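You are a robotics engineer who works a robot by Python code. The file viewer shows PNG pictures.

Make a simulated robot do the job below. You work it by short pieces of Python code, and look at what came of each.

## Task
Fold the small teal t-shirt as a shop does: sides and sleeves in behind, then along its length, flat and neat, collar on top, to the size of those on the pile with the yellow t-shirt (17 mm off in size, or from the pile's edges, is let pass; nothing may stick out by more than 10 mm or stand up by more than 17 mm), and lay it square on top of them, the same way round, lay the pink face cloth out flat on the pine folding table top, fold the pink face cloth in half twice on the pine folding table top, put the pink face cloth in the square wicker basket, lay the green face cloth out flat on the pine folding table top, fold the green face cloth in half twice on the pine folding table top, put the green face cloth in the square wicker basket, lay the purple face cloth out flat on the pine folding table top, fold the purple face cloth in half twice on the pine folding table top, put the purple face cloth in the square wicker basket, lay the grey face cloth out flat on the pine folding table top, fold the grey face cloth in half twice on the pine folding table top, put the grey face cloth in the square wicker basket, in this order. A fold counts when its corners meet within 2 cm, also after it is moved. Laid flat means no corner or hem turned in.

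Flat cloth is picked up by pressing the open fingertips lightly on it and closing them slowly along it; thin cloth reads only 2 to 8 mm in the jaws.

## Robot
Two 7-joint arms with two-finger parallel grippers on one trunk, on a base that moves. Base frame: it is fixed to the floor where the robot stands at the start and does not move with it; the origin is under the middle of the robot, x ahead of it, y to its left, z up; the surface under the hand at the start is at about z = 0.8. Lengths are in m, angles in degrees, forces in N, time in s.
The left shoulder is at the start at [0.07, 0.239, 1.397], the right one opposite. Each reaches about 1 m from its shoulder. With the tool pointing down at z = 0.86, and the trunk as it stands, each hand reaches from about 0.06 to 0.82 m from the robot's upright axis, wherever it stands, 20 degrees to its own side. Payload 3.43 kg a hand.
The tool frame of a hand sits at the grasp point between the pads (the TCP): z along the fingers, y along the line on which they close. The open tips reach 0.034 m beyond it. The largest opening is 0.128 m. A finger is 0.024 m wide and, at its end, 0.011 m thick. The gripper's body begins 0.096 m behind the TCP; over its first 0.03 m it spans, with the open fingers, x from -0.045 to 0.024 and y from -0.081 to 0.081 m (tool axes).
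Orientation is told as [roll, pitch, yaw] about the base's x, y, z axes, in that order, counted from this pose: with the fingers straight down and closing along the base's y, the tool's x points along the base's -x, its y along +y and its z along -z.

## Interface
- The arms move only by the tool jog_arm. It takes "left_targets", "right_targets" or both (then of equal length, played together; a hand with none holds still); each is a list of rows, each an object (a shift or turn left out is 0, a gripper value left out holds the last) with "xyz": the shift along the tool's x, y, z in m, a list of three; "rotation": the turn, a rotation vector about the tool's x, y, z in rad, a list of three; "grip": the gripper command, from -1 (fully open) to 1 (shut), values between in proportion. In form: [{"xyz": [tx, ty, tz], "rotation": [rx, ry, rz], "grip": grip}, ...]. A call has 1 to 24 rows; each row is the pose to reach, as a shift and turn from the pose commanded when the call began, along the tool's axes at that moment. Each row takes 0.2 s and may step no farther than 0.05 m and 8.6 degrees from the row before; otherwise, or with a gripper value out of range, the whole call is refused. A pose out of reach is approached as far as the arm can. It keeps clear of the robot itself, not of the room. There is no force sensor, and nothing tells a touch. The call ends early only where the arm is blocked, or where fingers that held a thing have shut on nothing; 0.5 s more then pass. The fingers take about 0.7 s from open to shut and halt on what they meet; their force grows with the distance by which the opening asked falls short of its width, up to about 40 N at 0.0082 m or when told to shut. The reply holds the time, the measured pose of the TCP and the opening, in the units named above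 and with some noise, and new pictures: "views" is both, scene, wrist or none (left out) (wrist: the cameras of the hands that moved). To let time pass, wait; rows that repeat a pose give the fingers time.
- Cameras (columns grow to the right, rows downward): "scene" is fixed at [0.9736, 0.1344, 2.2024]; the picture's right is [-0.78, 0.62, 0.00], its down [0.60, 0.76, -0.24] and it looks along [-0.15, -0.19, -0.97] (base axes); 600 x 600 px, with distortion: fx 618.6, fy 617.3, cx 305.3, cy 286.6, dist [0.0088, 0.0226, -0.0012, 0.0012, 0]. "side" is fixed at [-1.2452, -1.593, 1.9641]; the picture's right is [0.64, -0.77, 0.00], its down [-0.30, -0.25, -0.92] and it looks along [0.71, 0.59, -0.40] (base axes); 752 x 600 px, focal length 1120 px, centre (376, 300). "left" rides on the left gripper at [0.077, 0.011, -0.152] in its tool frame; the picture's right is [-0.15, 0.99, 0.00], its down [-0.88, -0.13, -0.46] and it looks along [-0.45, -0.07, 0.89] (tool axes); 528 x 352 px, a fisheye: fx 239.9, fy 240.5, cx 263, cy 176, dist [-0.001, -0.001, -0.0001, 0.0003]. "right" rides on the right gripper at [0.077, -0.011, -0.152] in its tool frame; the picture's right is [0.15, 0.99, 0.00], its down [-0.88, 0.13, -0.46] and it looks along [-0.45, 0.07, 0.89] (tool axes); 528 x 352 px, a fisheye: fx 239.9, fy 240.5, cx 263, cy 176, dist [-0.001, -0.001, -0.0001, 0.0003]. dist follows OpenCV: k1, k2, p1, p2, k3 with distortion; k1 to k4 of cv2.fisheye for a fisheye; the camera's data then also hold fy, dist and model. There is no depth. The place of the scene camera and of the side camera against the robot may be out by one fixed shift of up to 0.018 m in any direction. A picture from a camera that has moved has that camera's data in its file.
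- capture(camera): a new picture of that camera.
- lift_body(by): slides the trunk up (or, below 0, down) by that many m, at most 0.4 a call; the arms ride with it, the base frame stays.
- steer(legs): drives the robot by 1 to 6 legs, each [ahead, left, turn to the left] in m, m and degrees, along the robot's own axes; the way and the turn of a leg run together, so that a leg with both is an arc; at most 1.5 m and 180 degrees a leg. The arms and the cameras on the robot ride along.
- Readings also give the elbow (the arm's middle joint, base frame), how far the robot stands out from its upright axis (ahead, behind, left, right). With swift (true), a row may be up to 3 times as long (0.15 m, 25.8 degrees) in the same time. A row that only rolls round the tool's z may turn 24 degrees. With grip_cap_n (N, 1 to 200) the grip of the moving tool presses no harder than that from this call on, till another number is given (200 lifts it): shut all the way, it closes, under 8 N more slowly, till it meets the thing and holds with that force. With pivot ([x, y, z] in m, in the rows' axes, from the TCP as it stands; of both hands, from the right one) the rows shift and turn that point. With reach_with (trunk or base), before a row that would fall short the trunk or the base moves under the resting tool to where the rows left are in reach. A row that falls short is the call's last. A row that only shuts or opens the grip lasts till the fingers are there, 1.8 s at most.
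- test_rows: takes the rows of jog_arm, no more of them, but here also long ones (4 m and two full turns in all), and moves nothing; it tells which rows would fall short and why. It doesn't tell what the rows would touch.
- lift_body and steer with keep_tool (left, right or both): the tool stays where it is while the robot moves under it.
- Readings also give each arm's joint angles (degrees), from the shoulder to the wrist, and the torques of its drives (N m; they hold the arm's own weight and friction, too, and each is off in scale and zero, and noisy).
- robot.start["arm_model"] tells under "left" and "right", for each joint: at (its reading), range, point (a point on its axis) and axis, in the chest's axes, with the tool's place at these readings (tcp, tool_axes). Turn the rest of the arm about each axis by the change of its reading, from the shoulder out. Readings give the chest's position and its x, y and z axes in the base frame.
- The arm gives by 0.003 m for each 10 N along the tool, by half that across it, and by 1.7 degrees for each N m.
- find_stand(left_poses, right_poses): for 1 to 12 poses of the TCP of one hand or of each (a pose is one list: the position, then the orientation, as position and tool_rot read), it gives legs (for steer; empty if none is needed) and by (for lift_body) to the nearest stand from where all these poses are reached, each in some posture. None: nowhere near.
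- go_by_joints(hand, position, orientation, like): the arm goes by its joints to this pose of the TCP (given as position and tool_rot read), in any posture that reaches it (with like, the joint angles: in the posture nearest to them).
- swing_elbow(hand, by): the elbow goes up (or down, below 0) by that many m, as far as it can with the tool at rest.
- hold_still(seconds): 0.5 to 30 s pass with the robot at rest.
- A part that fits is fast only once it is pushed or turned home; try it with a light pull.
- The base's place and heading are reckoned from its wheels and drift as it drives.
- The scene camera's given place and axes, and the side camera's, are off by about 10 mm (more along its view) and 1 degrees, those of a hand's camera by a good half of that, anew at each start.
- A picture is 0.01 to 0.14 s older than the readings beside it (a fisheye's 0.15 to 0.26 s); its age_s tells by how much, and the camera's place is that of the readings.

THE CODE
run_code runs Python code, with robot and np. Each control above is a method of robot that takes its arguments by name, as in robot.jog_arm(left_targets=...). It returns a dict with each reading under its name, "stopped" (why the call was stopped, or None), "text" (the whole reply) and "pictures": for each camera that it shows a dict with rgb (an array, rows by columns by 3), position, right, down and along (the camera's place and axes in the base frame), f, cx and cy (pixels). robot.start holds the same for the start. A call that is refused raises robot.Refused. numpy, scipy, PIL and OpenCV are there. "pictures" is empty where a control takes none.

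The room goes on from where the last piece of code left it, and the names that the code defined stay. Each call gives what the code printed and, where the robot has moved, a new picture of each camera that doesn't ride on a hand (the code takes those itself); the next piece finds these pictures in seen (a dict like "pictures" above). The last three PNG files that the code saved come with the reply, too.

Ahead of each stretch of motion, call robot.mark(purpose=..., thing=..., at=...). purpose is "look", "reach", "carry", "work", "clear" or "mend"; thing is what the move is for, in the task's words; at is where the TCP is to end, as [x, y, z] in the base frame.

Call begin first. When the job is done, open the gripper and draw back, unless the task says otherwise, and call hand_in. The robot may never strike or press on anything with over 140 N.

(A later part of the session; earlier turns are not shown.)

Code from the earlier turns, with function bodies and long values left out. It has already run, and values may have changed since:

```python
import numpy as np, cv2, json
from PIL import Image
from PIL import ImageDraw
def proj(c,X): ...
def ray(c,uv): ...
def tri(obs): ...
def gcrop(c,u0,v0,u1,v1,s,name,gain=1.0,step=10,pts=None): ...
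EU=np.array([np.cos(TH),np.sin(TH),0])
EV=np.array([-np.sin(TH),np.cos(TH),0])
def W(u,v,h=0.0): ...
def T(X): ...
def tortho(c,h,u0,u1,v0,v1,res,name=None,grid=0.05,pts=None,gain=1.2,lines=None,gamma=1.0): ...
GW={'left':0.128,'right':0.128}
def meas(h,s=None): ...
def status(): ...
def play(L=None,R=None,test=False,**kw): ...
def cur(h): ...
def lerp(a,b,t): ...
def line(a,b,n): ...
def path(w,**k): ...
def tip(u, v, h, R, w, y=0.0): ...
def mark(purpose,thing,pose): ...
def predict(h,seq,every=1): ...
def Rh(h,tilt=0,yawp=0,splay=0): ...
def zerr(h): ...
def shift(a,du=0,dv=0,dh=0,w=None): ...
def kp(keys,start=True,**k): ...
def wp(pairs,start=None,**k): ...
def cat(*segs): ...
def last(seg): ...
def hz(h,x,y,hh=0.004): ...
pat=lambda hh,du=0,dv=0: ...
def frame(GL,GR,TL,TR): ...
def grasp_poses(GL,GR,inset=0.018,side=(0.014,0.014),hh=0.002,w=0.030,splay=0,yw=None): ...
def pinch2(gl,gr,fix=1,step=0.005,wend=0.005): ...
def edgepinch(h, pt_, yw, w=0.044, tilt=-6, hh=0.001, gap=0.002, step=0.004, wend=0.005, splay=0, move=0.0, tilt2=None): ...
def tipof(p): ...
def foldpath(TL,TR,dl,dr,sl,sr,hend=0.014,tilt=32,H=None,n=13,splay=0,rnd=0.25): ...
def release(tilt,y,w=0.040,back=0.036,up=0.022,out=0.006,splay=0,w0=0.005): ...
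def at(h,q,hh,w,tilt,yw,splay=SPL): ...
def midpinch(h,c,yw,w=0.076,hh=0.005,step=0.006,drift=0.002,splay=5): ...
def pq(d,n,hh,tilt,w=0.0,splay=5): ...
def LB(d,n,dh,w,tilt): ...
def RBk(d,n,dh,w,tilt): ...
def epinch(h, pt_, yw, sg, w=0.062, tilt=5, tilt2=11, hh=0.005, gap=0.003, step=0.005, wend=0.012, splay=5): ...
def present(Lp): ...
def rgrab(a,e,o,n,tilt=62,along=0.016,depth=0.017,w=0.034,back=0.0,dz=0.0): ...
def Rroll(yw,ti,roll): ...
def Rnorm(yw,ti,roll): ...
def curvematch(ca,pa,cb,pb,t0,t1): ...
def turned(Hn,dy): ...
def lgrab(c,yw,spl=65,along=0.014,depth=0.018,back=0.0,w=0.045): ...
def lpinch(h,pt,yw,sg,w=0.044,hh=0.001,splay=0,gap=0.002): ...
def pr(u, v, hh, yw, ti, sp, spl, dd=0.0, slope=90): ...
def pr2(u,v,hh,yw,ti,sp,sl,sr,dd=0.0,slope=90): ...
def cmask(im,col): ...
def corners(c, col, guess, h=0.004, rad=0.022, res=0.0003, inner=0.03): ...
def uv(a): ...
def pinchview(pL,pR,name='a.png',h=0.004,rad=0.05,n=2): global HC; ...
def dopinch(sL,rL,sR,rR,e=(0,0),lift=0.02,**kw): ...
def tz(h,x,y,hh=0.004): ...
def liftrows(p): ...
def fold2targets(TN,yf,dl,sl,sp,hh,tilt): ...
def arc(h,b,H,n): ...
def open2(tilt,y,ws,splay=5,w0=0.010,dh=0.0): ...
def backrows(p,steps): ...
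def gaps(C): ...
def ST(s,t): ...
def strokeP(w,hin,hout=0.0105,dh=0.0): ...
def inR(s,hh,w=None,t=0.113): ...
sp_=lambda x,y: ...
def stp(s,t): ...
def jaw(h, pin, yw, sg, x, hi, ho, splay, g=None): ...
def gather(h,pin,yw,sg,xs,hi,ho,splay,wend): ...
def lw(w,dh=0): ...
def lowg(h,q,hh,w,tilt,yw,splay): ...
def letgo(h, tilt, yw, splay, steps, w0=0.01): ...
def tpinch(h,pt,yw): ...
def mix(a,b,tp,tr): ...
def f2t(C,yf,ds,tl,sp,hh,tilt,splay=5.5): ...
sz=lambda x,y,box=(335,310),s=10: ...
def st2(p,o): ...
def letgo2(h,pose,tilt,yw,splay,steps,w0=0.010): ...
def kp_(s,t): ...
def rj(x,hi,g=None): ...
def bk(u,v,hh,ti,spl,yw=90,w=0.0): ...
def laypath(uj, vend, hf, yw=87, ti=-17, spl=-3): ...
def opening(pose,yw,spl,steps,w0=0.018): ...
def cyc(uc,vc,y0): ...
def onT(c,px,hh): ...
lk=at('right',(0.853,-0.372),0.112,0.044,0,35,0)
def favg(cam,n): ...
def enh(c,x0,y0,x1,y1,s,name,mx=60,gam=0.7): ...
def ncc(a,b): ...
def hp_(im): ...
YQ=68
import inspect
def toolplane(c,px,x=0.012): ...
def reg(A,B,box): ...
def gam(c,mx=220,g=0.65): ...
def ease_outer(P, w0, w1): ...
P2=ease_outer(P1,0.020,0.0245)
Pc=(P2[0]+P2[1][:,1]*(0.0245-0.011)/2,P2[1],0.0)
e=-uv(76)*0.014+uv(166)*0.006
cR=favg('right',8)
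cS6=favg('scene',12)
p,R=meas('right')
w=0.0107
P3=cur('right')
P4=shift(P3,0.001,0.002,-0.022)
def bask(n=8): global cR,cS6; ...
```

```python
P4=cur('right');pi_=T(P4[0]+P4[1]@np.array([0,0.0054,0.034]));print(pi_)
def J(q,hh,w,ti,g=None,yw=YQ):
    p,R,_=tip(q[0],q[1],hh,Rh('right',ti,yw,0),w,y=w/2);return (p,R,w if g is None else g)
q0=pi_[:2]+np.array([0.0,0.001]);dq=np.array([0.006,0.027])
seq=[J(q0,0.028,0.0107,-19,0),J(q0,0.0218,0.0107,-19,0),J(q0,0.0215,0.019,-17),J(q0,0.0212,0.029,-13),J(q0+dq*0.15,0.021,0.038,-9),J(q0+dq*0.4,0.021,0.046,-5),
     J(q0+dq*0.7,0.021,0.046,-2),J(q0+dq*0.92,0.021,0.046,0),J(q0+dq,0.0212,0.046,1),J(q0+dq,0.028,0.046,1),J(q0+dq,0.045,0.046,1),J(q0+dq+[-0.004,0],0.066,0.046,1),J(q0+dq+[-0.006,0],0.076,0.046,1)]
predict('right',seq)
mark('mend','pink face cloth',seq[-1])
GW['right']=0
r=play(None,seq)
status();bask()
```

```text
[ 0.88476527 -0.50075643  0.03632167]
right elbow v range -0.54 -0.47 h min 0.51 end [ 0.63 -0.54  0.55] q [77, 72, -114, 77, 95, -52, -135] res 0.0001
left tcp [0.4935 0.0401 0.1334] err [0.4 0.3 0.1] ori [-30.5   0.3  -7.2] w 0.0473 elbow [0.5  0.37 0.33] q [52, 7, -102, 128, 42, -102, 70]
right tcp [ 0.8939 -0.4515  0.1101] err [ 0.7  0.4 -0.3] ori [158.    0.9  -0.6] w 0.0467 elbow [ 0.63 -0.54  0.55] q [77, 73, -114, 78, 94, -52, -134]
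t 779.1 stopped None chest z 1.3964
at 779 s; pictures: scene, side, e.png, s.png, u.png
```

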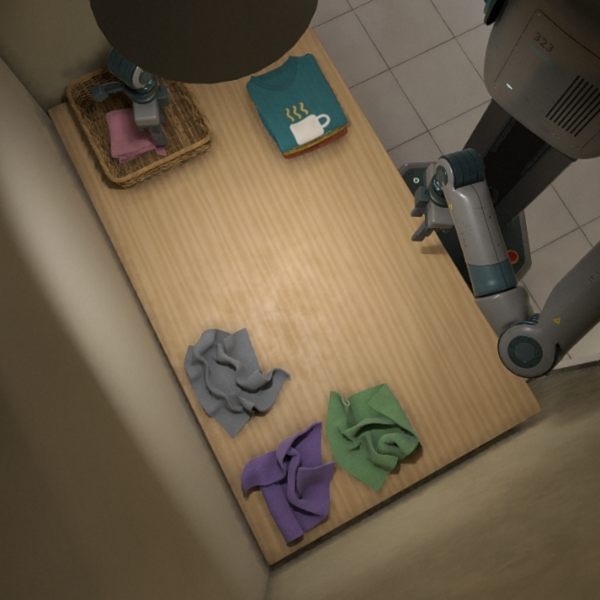

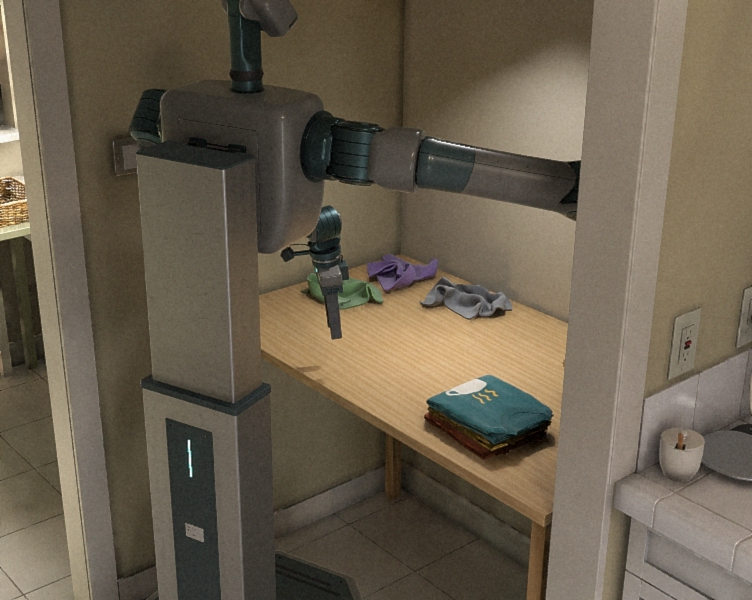

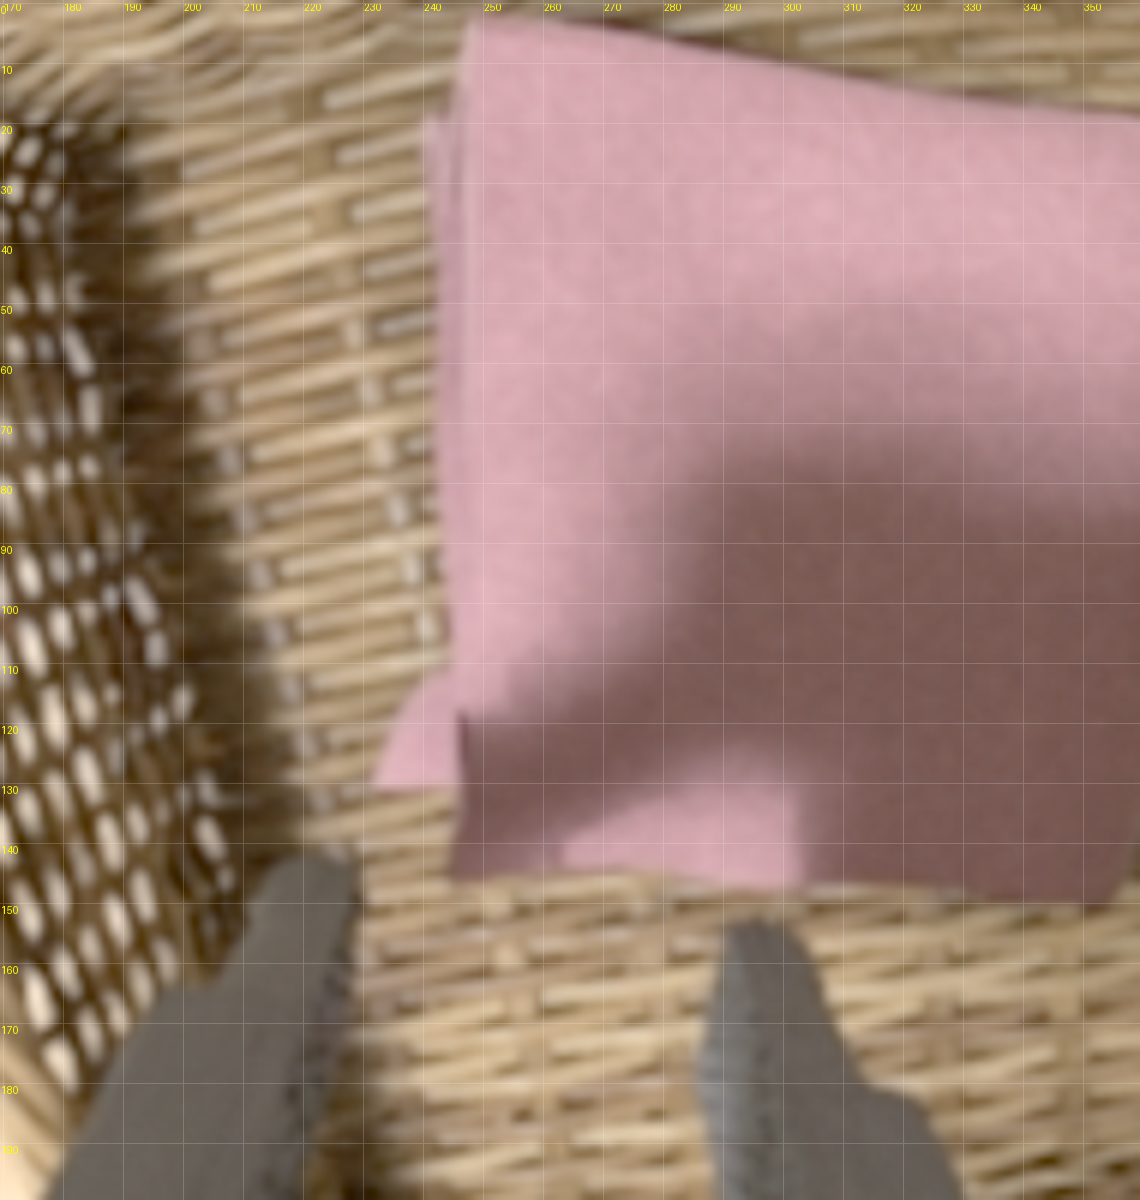

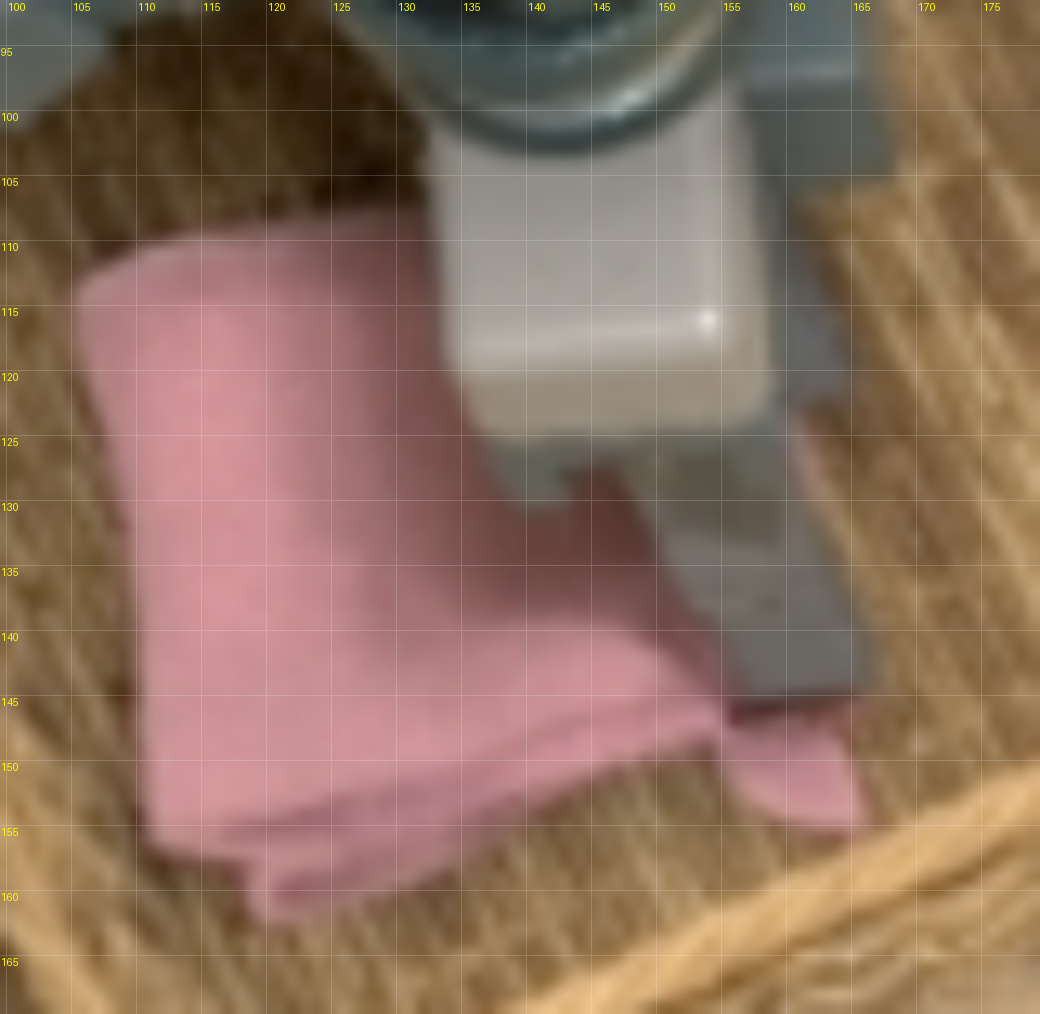

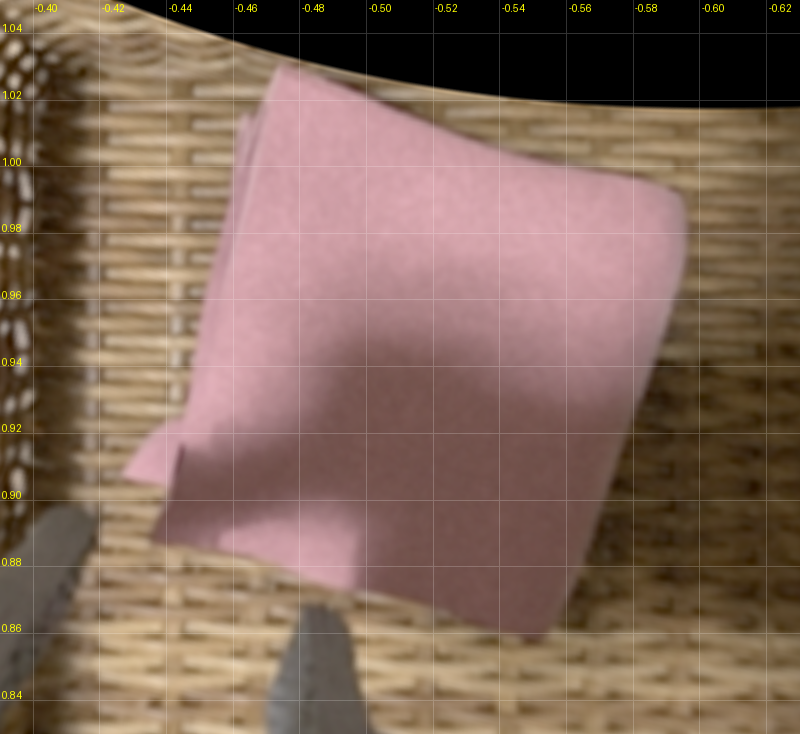

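```python
cR=favg('right',16)
enh(cR,222,100,312,160,7,'e.png',mx=200,gam=0.7)
for px,hh in [((231,131),0.011),((243.5,146.5),0.028),((244,112),0.012),((353,150.5),0.02)]: print(px,onT(cR,px,hh).round(4))
for px,hh in [((166.3,155.8),0.011)]: print(px,(onT(cS6,px,hh)-[0.006,0.007,0]).round(4))
print(T(cR['position']).round(3))
print(lk[0],tipof(lk))
```

```text
(231, 131) [ 0.9071 -0.4254  0.011 ]
(243.5, 146.5) [ 0.893  -0.4368  0.028 ]
(244, 112) [ 0.9236 -0.4438  0.012 ]
(353, 150.5) [ 0.8617 -0.5481  0.02  ]
(166.3, 155.8) [ 0.9066 -0.4247  0.011 ]
[ 0.966 -0.476  0.251]
[ 0.76955764 -0.52323422  0.944     ] [ 0.853 -0.372  0.112]
at 779 s; pictures: e.png
```

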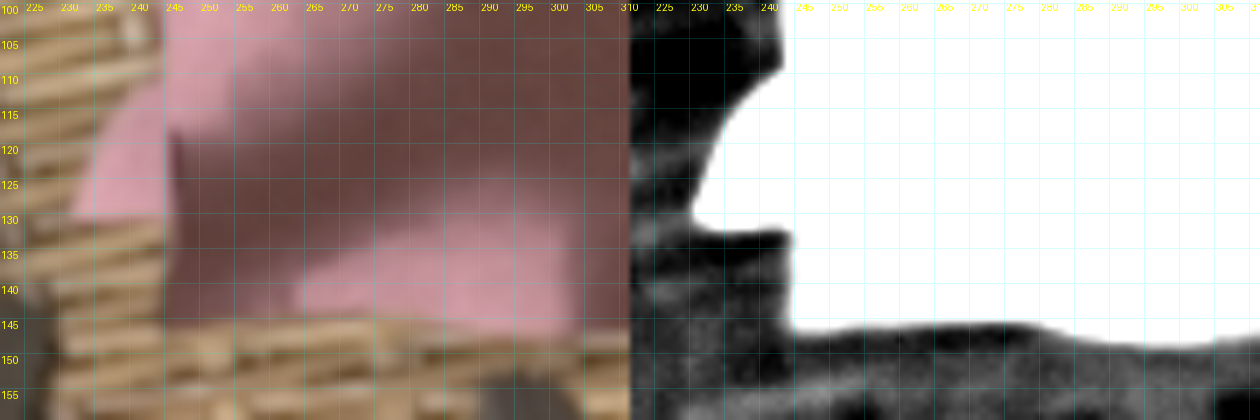

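```python
def viewfrom(pose,h='right'):
    p,R,_=pose;o=np.array([0.077,-0.011 if h=='right' else 0.011,-0.152]);return T(p+R@o)
P0=cur('right')
a1=at('right',(0.89,-0.455),0.125,0.06,0,40,0)
a2=at('right',(0.885,-0.46),0.135,0.06,0,-30,0)
for spl in (25,-25):
    a3=at('right',(0.89,-0.50),0.10,0.066,0,-106,spl);print(spl,viewfrom(a3).round(3))
a3=at('right',(0.895,-0.50),0.095,0.066,0,-106,22)
seq=path([P0,a1,a2,at('right',(0.89,-0.48),0.125,0.066,0,-80,10),a3],step=0.04,ang=8);print(len(seq))
predict('right',seq)
s0,rows=gather('right',np.array([0.915,-0.512]),-108,1,np.linspace(0.068,0.024,10),0.0215,np.linspace(0.010,0.015,10),0,0.018)
predict('right',seq+line(a3,s0,5)+rows+line(rows[-1],shift(rows[-1],0,0.04,0.13),6))
```

```text
25 [ 0.744 -0.47   0.236]
-25 [ 0.895 -0.513  0.301]
24
right elbow v range -0.58 -0.54 h min 0.55 end [ 0.57 -0.58  0.56] q [76, 83, -117, 94, 57, -38, 69] res 0.0002
right elbow v range -0.58 -0.52 h min 0.49 end [ 0.59 -0.57  0.57] q [79, 80, -109, 72, 115, -55, 19] res 0.0002
at 779 s; pictures: none, as the robot has not moved
```

```python
mark('mend','pink face cloth',a3)
r=play(None,seq)
status()
cR=favg('right',12)
Image.fromarray(gam(cR)['rgb']).resize((1056,704),Image.BICUBIC).save('r.png')
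print(proj(cR,W(0.893,-0.44,0.015)))
x,y=proj(cR,W(0.893,-0.46,0.015))[0].astype(int)
gcrop(gam(cR,170,0.6),x-60,y-45,x+60,y+35,10,'e.png',1.0,5)
```

```text
left tcp [0.4935 0.0403 0.1334] err [0.3 0.5 0.1] ori [-30.5   0.3  -7.3] w 0.0473 elbow [0.5  0.37 0.33] q [52, 7, -102, 128, 42, -102, 70]
right tcp [ 0.8834 -0.4952  0.1267] err [0.7 1.3 0.2] ori [-14.7  -5.9 -21.2] w 0.0647 elbow [ 0.56 -0.58  0.57] q [76, 84, -116, 95, 56, -38, 69]
t 784.4 stopped None chest z 1.397
[[320.55144612 101.193943  ]]
at 784 s; pictures: scene, side, r.png, e.png
```

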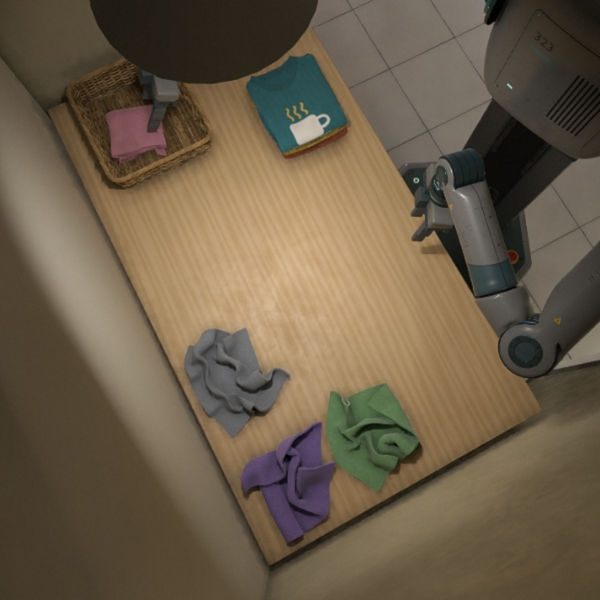

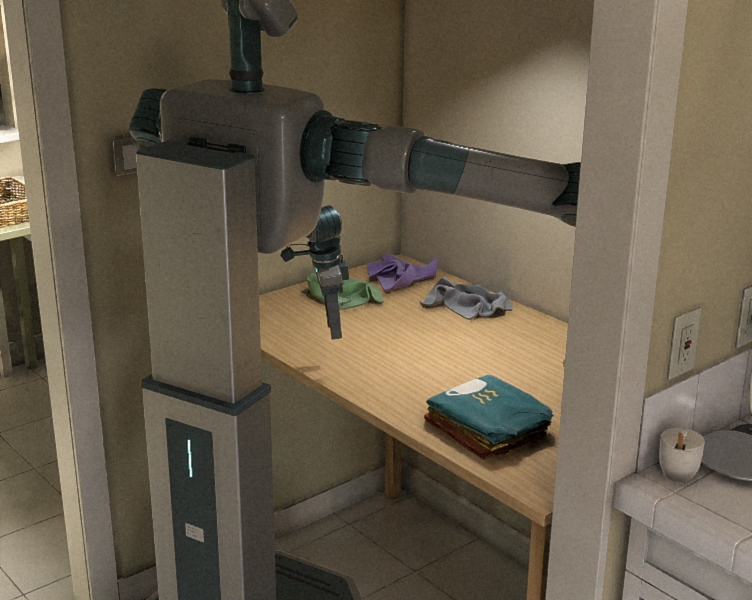

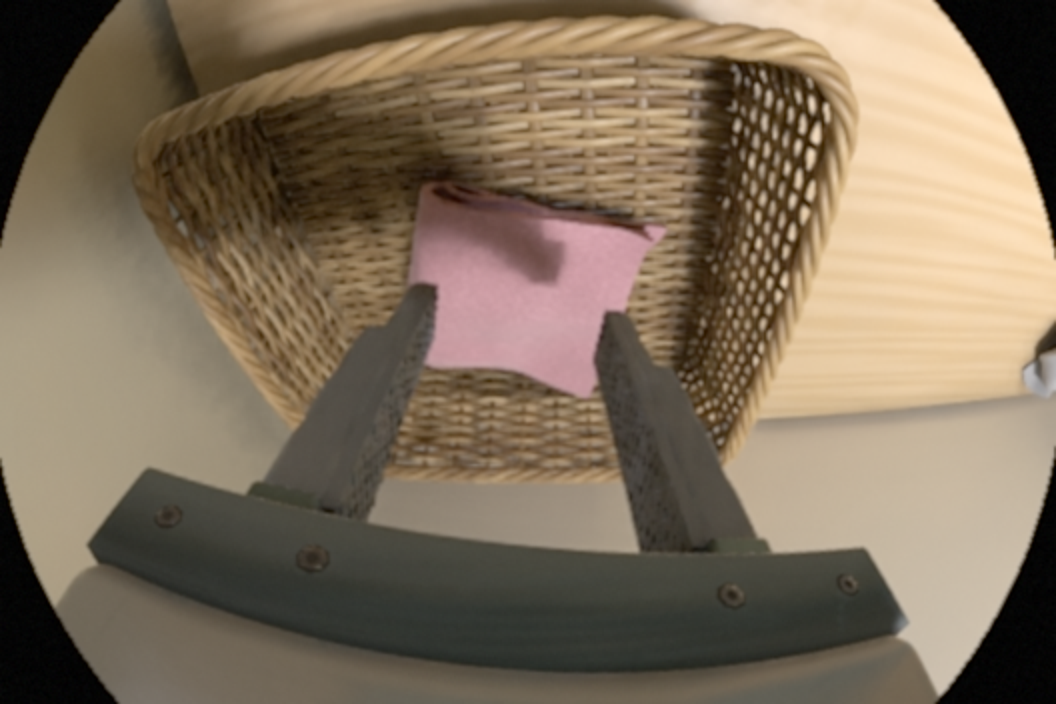

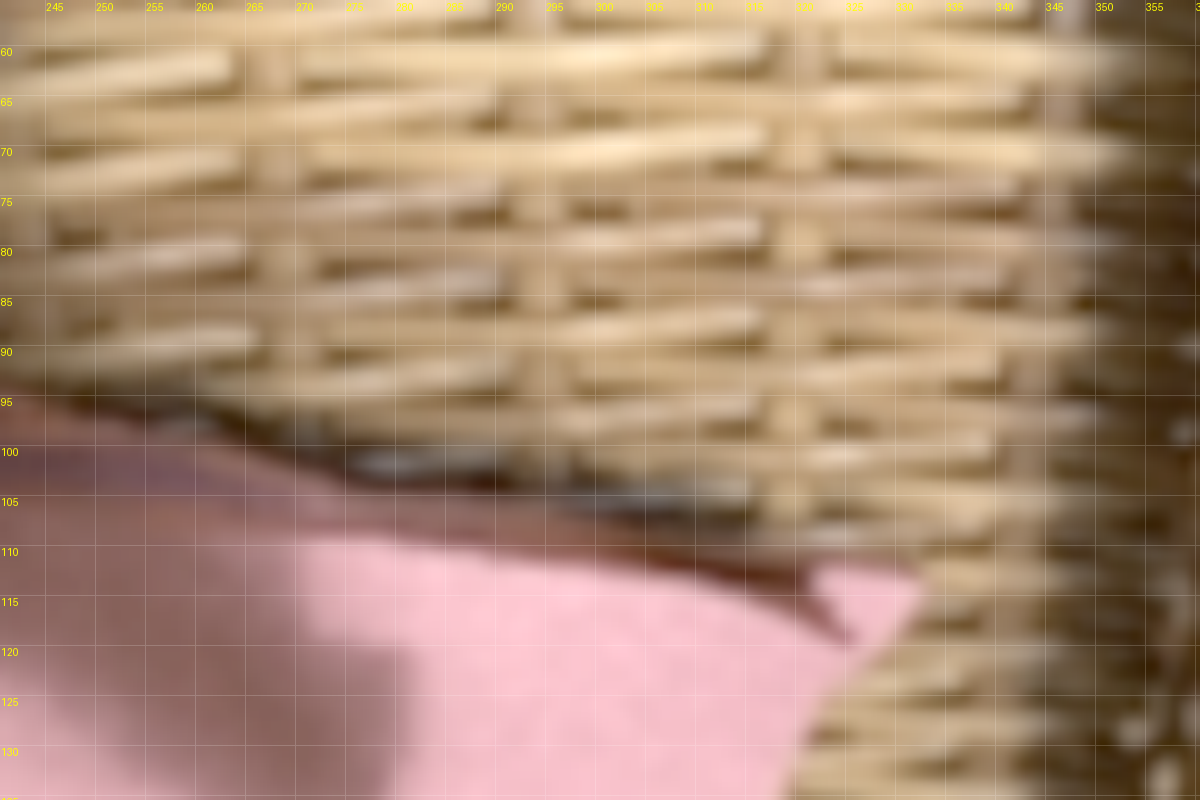

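```python
cR=favg('right',24)
def rot180(c,x0,y0,x1,y1,s,name,mx=130,g=0.7):
    a=c['f32'][y0:y1,x0:x1];im=(np.clip(a/mx,0,1)**g*255).astype(np.uint8)
    I=Image.fromarray(im).resize((im.shape[1]*s,im.shape[0]*s),Image.LANCZOS).rotate(180).convert('RGBA');ov=Image.new('RGBA',I.size,(0,0,0,0));D=ImageDraw.Draw(ov)
    for u in range(-(-x0//5)*5,x1,5): x=I.size[0]-(u-x0+0.5)*s;D.line([(x,0),(x,12)],fill=(0,255,255,160));D.text((x+1,12),str(u),fill=(0,0,255,255))
    for v in range(-(-y0//5)*5,y1,5): y=I.size[1]-(v-y0+0.5)*s;D.line([(0,y),(12,y)],fill=(0,255,255,160));D.text((13,y-5),str(v),fill=(0,0,255,255))
    Image.alpha_composite(I,ov).convert('RGB').save(name)
rot180(cR,200,80,340,135,10,'e.png',mx=110)
rot180(cR,270,92,340,130,20,'z.png',mx=90,g=0.8)
cS6=favg('scene',12);gcrop(gam(cS6,160,0.8),100,92,180,170,13,'s.png',1.0,5)
```

```text
at 784 s; pictures: e.png, z.png, s.png
```

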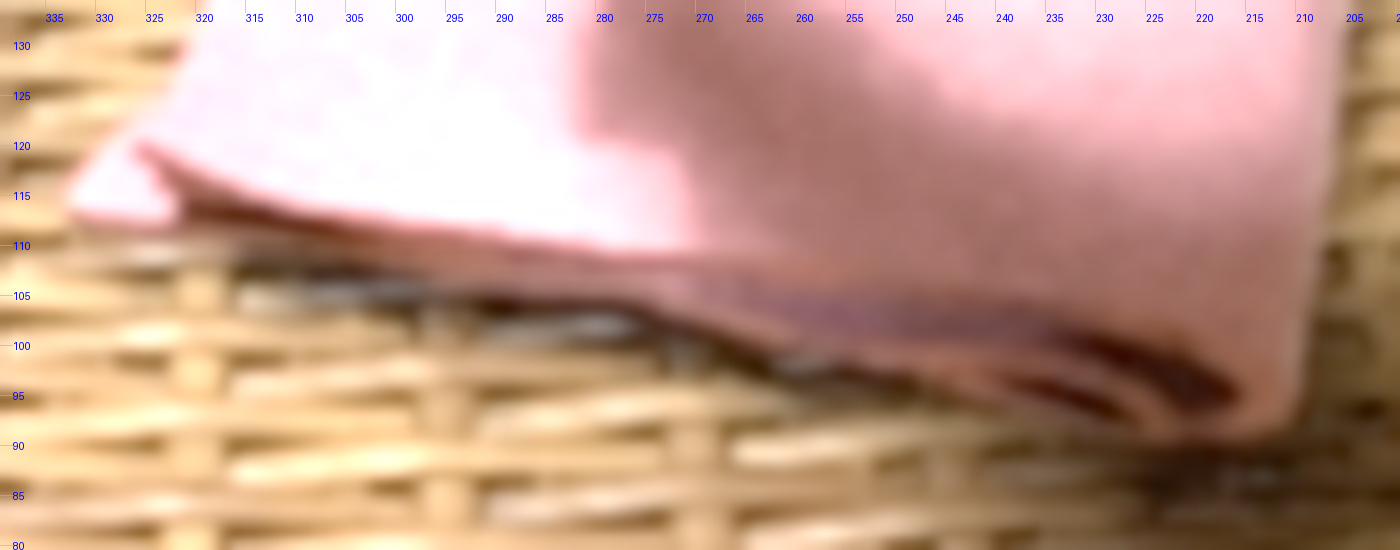

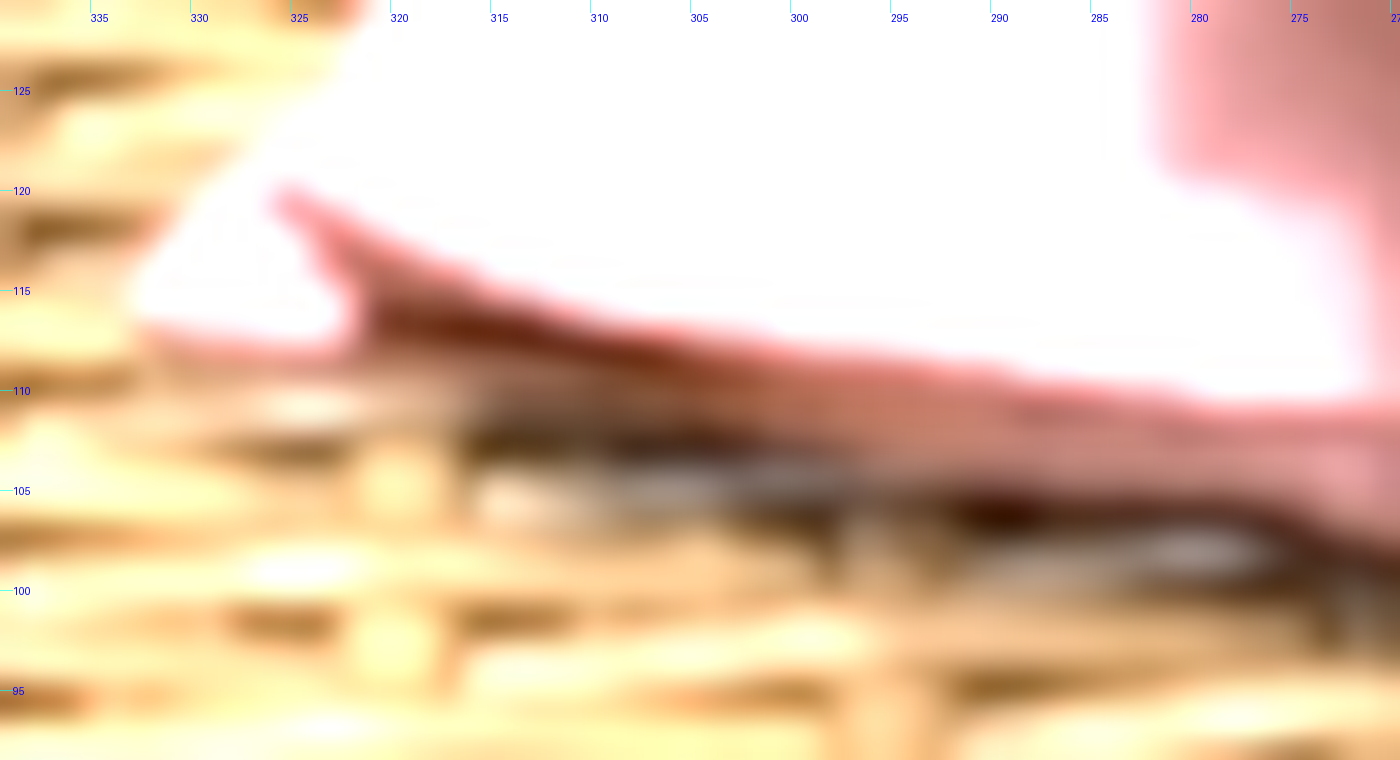

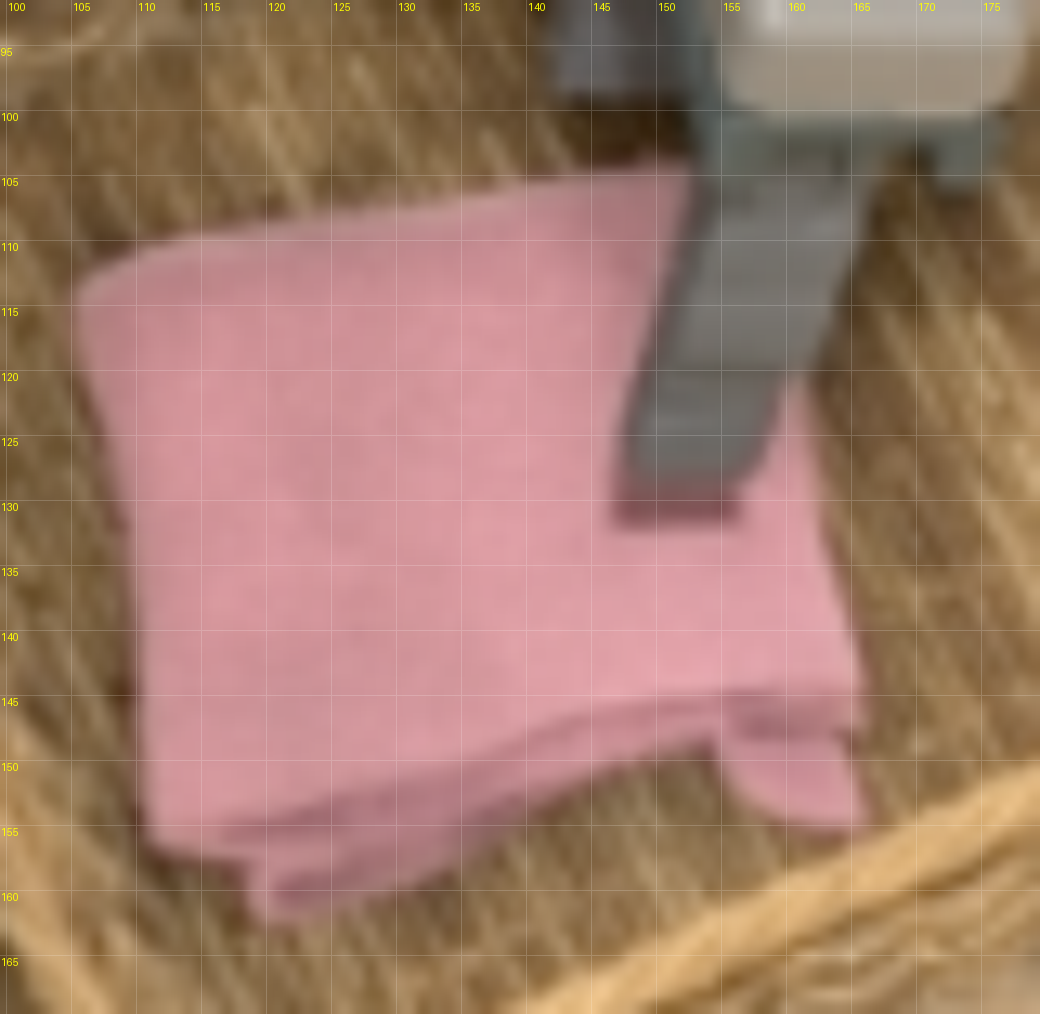

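```python
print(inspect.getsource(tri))
def tri2(cs,pxs,offs):
    A=np.zeros((3,3));b=np.zeros(3);L=[]
    for c,px,o in zip(cs,pxs,offs):
        d=ray(c,px)[0];p=c['position']-EU*o[0]-EV*o[1];M=np.eye(3)-np.outer(d,d);A+=M;b+=M@p;L.append((M,p))
    X=np.linalg.solve(A,b);return T(X).round(4),[round(float(np.linalg.norm(M@(X-p))),4) for M,p in L]
SO=(0.006,0.007)
for nm,a,b in [('flap',(332.5,113),(166.3,155.8)),('k4',(326,120),(166.0,144.5)),('k3?',(326,120),(165.5,147.5)),('far top',(293.5,198),(110.7,156.5)),('far loop',(213,182),(105,113))]:
    print(nm,tri2([cR,cS6],[a,b],[(0,0),SO]))
for px,hh in [((210,94),0.018),((224,92),0.012),((245,94),0.01),((275,104),0.012),((300,107),0.012)]: print(px,onT(cR,px,hh).round(4))
tortho(gam(cR,200,0.6),0.02,0.83,1.05,-0.63,-0.39,0.0003,'u.png',grid=0.02,gain=1.0)
tortho(gam(cS6,170,0.8),0.02,0.83,1.05,-0.63,-0.39,0.0003,'t.png',grid=0.02,gain=1.0)
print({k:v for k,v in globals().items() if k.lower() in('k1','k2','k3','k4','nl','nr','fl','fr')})
```

```text
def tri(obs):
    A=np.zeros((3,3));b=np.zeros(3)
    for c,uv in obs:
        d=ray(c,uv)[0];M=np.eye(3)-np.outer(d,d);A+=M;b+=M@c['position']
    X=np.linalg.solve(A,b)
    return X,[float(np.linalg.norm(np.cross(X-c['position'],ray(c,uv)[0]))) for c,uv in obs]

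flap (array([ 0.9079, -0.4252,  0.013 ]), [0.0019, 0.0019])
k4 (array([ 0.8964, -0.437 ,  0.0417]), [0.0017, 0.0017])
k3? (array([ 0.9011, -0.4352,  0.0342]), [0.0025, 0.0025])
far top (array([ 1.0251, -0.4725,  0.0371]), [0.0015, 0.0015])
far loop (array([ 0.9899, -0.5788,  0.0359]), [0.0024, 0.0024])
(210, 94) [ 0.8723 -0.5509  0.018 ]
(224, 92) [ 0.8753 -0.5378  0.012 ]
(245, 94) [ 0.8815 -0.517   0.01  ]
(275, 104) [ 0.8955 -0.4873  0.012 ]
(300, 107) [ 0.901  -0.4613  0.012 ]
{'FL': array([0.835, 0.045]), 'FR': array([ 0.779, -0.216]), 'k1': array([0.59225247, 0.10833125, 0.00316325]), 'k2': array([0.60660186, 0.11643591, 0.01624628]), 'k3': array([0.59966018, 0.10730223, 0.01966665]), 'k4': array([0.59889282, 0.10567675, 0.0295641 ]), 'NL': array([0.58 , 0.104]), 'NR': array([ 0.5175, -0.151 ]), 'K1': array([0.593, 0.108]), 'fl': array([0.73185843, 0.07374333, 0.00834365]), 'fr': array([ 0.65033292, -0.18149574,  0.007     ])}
at 784 s; pictures: u.png, t.png
```

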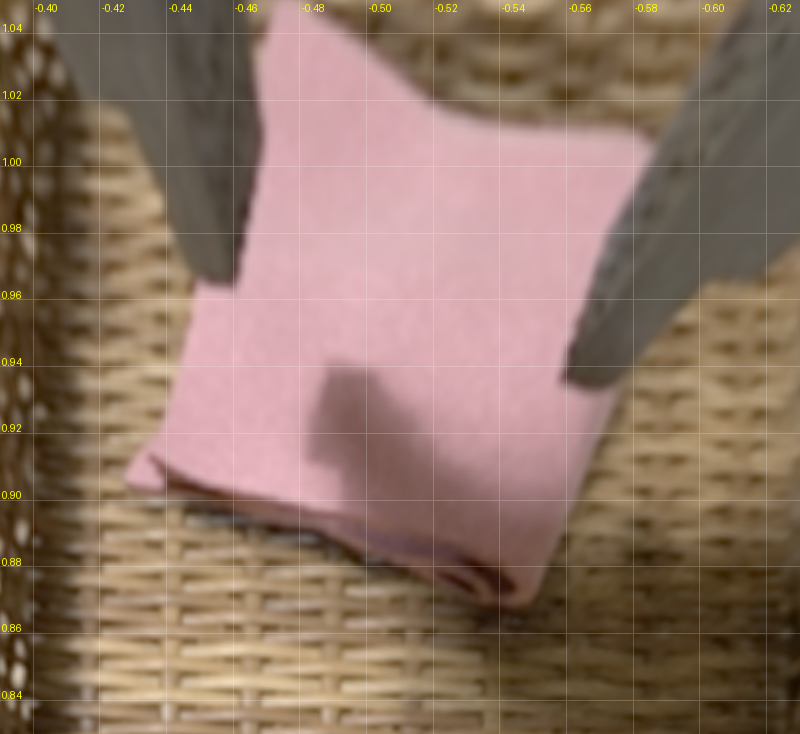

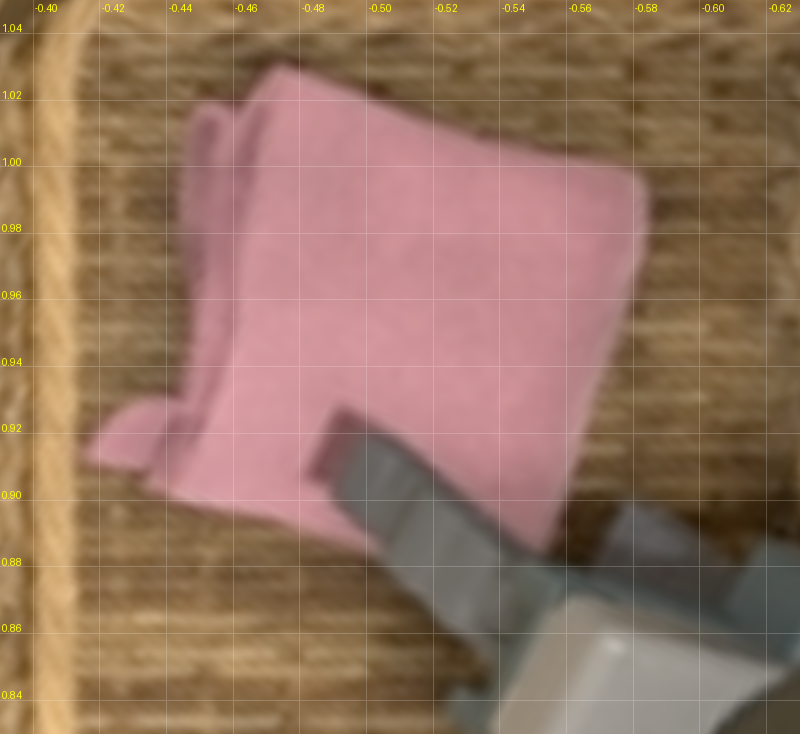

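```python
YL=-110;M=np.array([0.925,-0.574]);pinL=M-uv(YL)*0.051
xs=np.array([0.057,0.052,0.047,0.042,0.037,0.032,0.027])
ho=0.0222-xs*np.sin(np.radians(np.linspace(9,13,len(xs))))
s0,rows=gather('right',pinL,YL,1,xs,0.0222,ho,0,0.019)
print(pinL,ho.round(4))
dn=path([cur('right'),shift(s0,-0.003,0.004,0.045),shift(s0,dh=0.012),s0],step=0.02)
seq=dn+rows
predict('right',seq)
def bodyv(P): 
    return min(T(P[0]+P[1]@np.array([x,y,z]))[1] for x in(-0.045,0.024) for y in(-0.081,0.081) for z in(-0.096,-0.126))
print('body v min',min(bodyv(P) for P in seq))
mark('mend','pink face cloth',seq[-1])
r=play(None,seq,grip_cap_n=9)
status();print(zerr('right'))
cR=favg('right',8)
Image.fromarray(gam(cR)['rgb']).resize((1056,704),Image.BICUBIC).save('r.png')
```

```text
[ 0.94244303 -0.52607568] [0.0133 0.0135 0.0138 0.0142 0.0147 0.0154 0.0161]
right elbow v range -0.58 -0.49 h min 0.47 end [ 0.66 -0.49  0.47] q [58, 62, -105, 35, 136, -54, -5] res 0.0001
body v min -0.6666161500387986
left tcp [0.4931 0.0402 0.1335] err [-0.1  0.4  0.2] ori [-30.5   0.3  -7.3] w 0.0473 elbow [0.5  0.37 0.33] q [52, 7, -102, 128, 42, -102, 70]
right tcp [ 0.9375 -0.5421  0.0543] err [ 0.8 -0.2  1.1] ori [-20.5  12.2  -4.7] w 0.0249 elbow [ 0.65 -0.49  0.47] q [57, 63, -102, 37, 133, -53, -4]
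t 788.1 stopped None chest z 1.397
0.001108452813568639
at 788 s; pictures: scene, side, r.png
```

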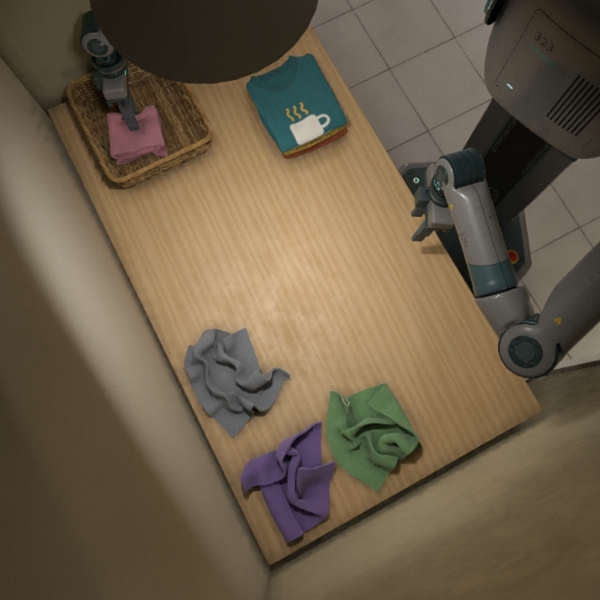

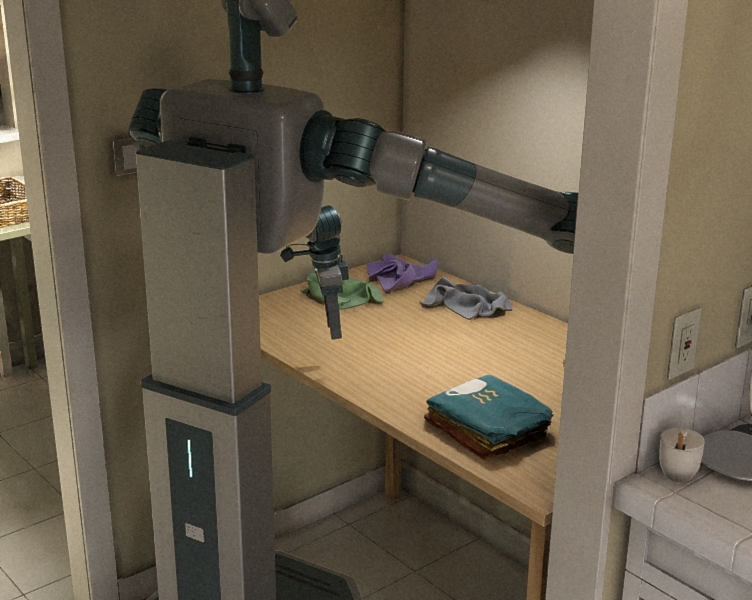

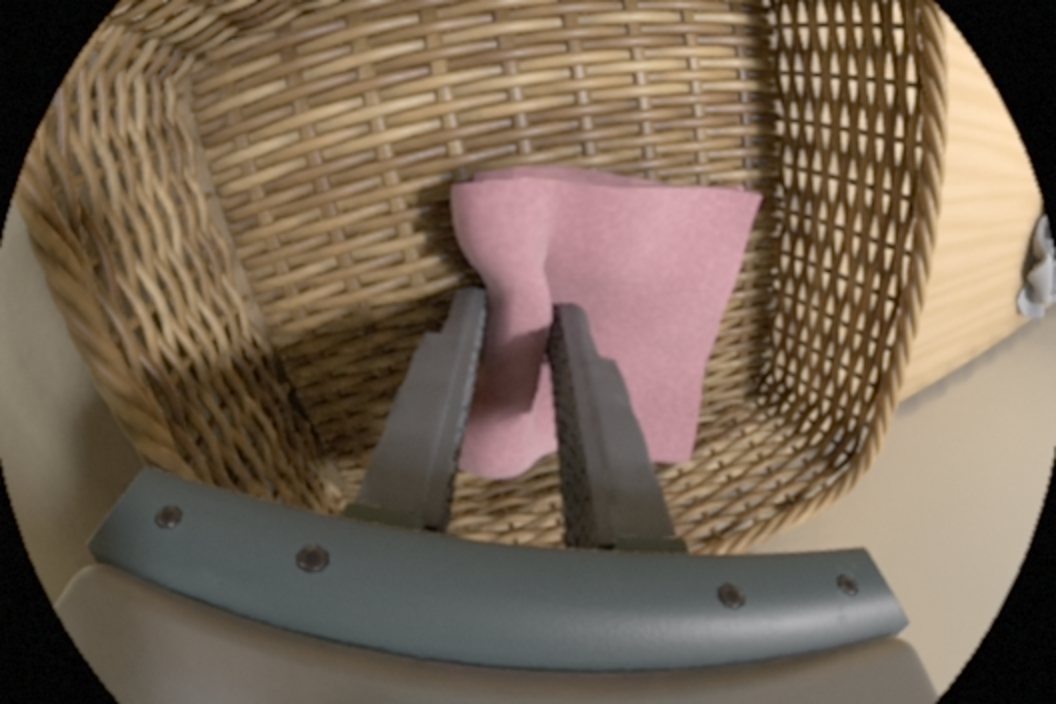

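```python
P0=cur('right');q=tipof(P0);print(q)
K=[P0,at('right',q[:2]+[0.002,0.006],0.05,0,-10,-109,0),at('right',q[:2]+[0.008,0.028],0.095,0,-5,-104,0),at('right',q[:2]+[0.006,0.042],0.135,0,0,-97,4)]
seq=[shift(P0,dh=0.003)]+path(K,step=0.022)
predict('right',seq);print(min(bodyv(P) for P in seq))
mark('mend','pink face cloth',seq[-1])
r=play(None,seq)
status()
cR=favg('right',12)
Image.fromarray(gam(cR)['rgb']).resize((1056,704),Image.BICUBIC).save('r.png')
rot180(cR,205,50,325,190,8,'e.png',mx=170)
cS6=favg('scene',12);gcrop(gam(cS6,160,0.8),90,80,180,170,12,'s.png',1.0,5)
```

```text
[ 0.93927711 -0.53477396  0.02006296]
right elbow v range -0.54 -0.49 h min 0.47 end [ 0.63 -0.54  0.57] q [83, 73, -115, 70, 98, -57, 23] res 0.0002
-0.6581507146796644
left tcp [0.4934 0.0402 0.1332] err [ 0.2  0.3 -0.1] ori [-30.5   0.3  -7.3] w 0.0473 elbow [0.5  0.37 0.33] q [52, 7, -102, 128, 42, -102, 70]
right tcp [ 0.9439 -0.4918  0.1688] err [ 1.   0.6 -0.1] ori [-6.8 -0.5 -4.2] w 0.0157 elbow [ 0.63 -0.54  0.57] q [87, 73, -119, 72, 98, -55, 23]
t 790.4 stopped None chest z 1.3962
at 792 s; pictures: scene, side, r.png, e.png, s.png
```

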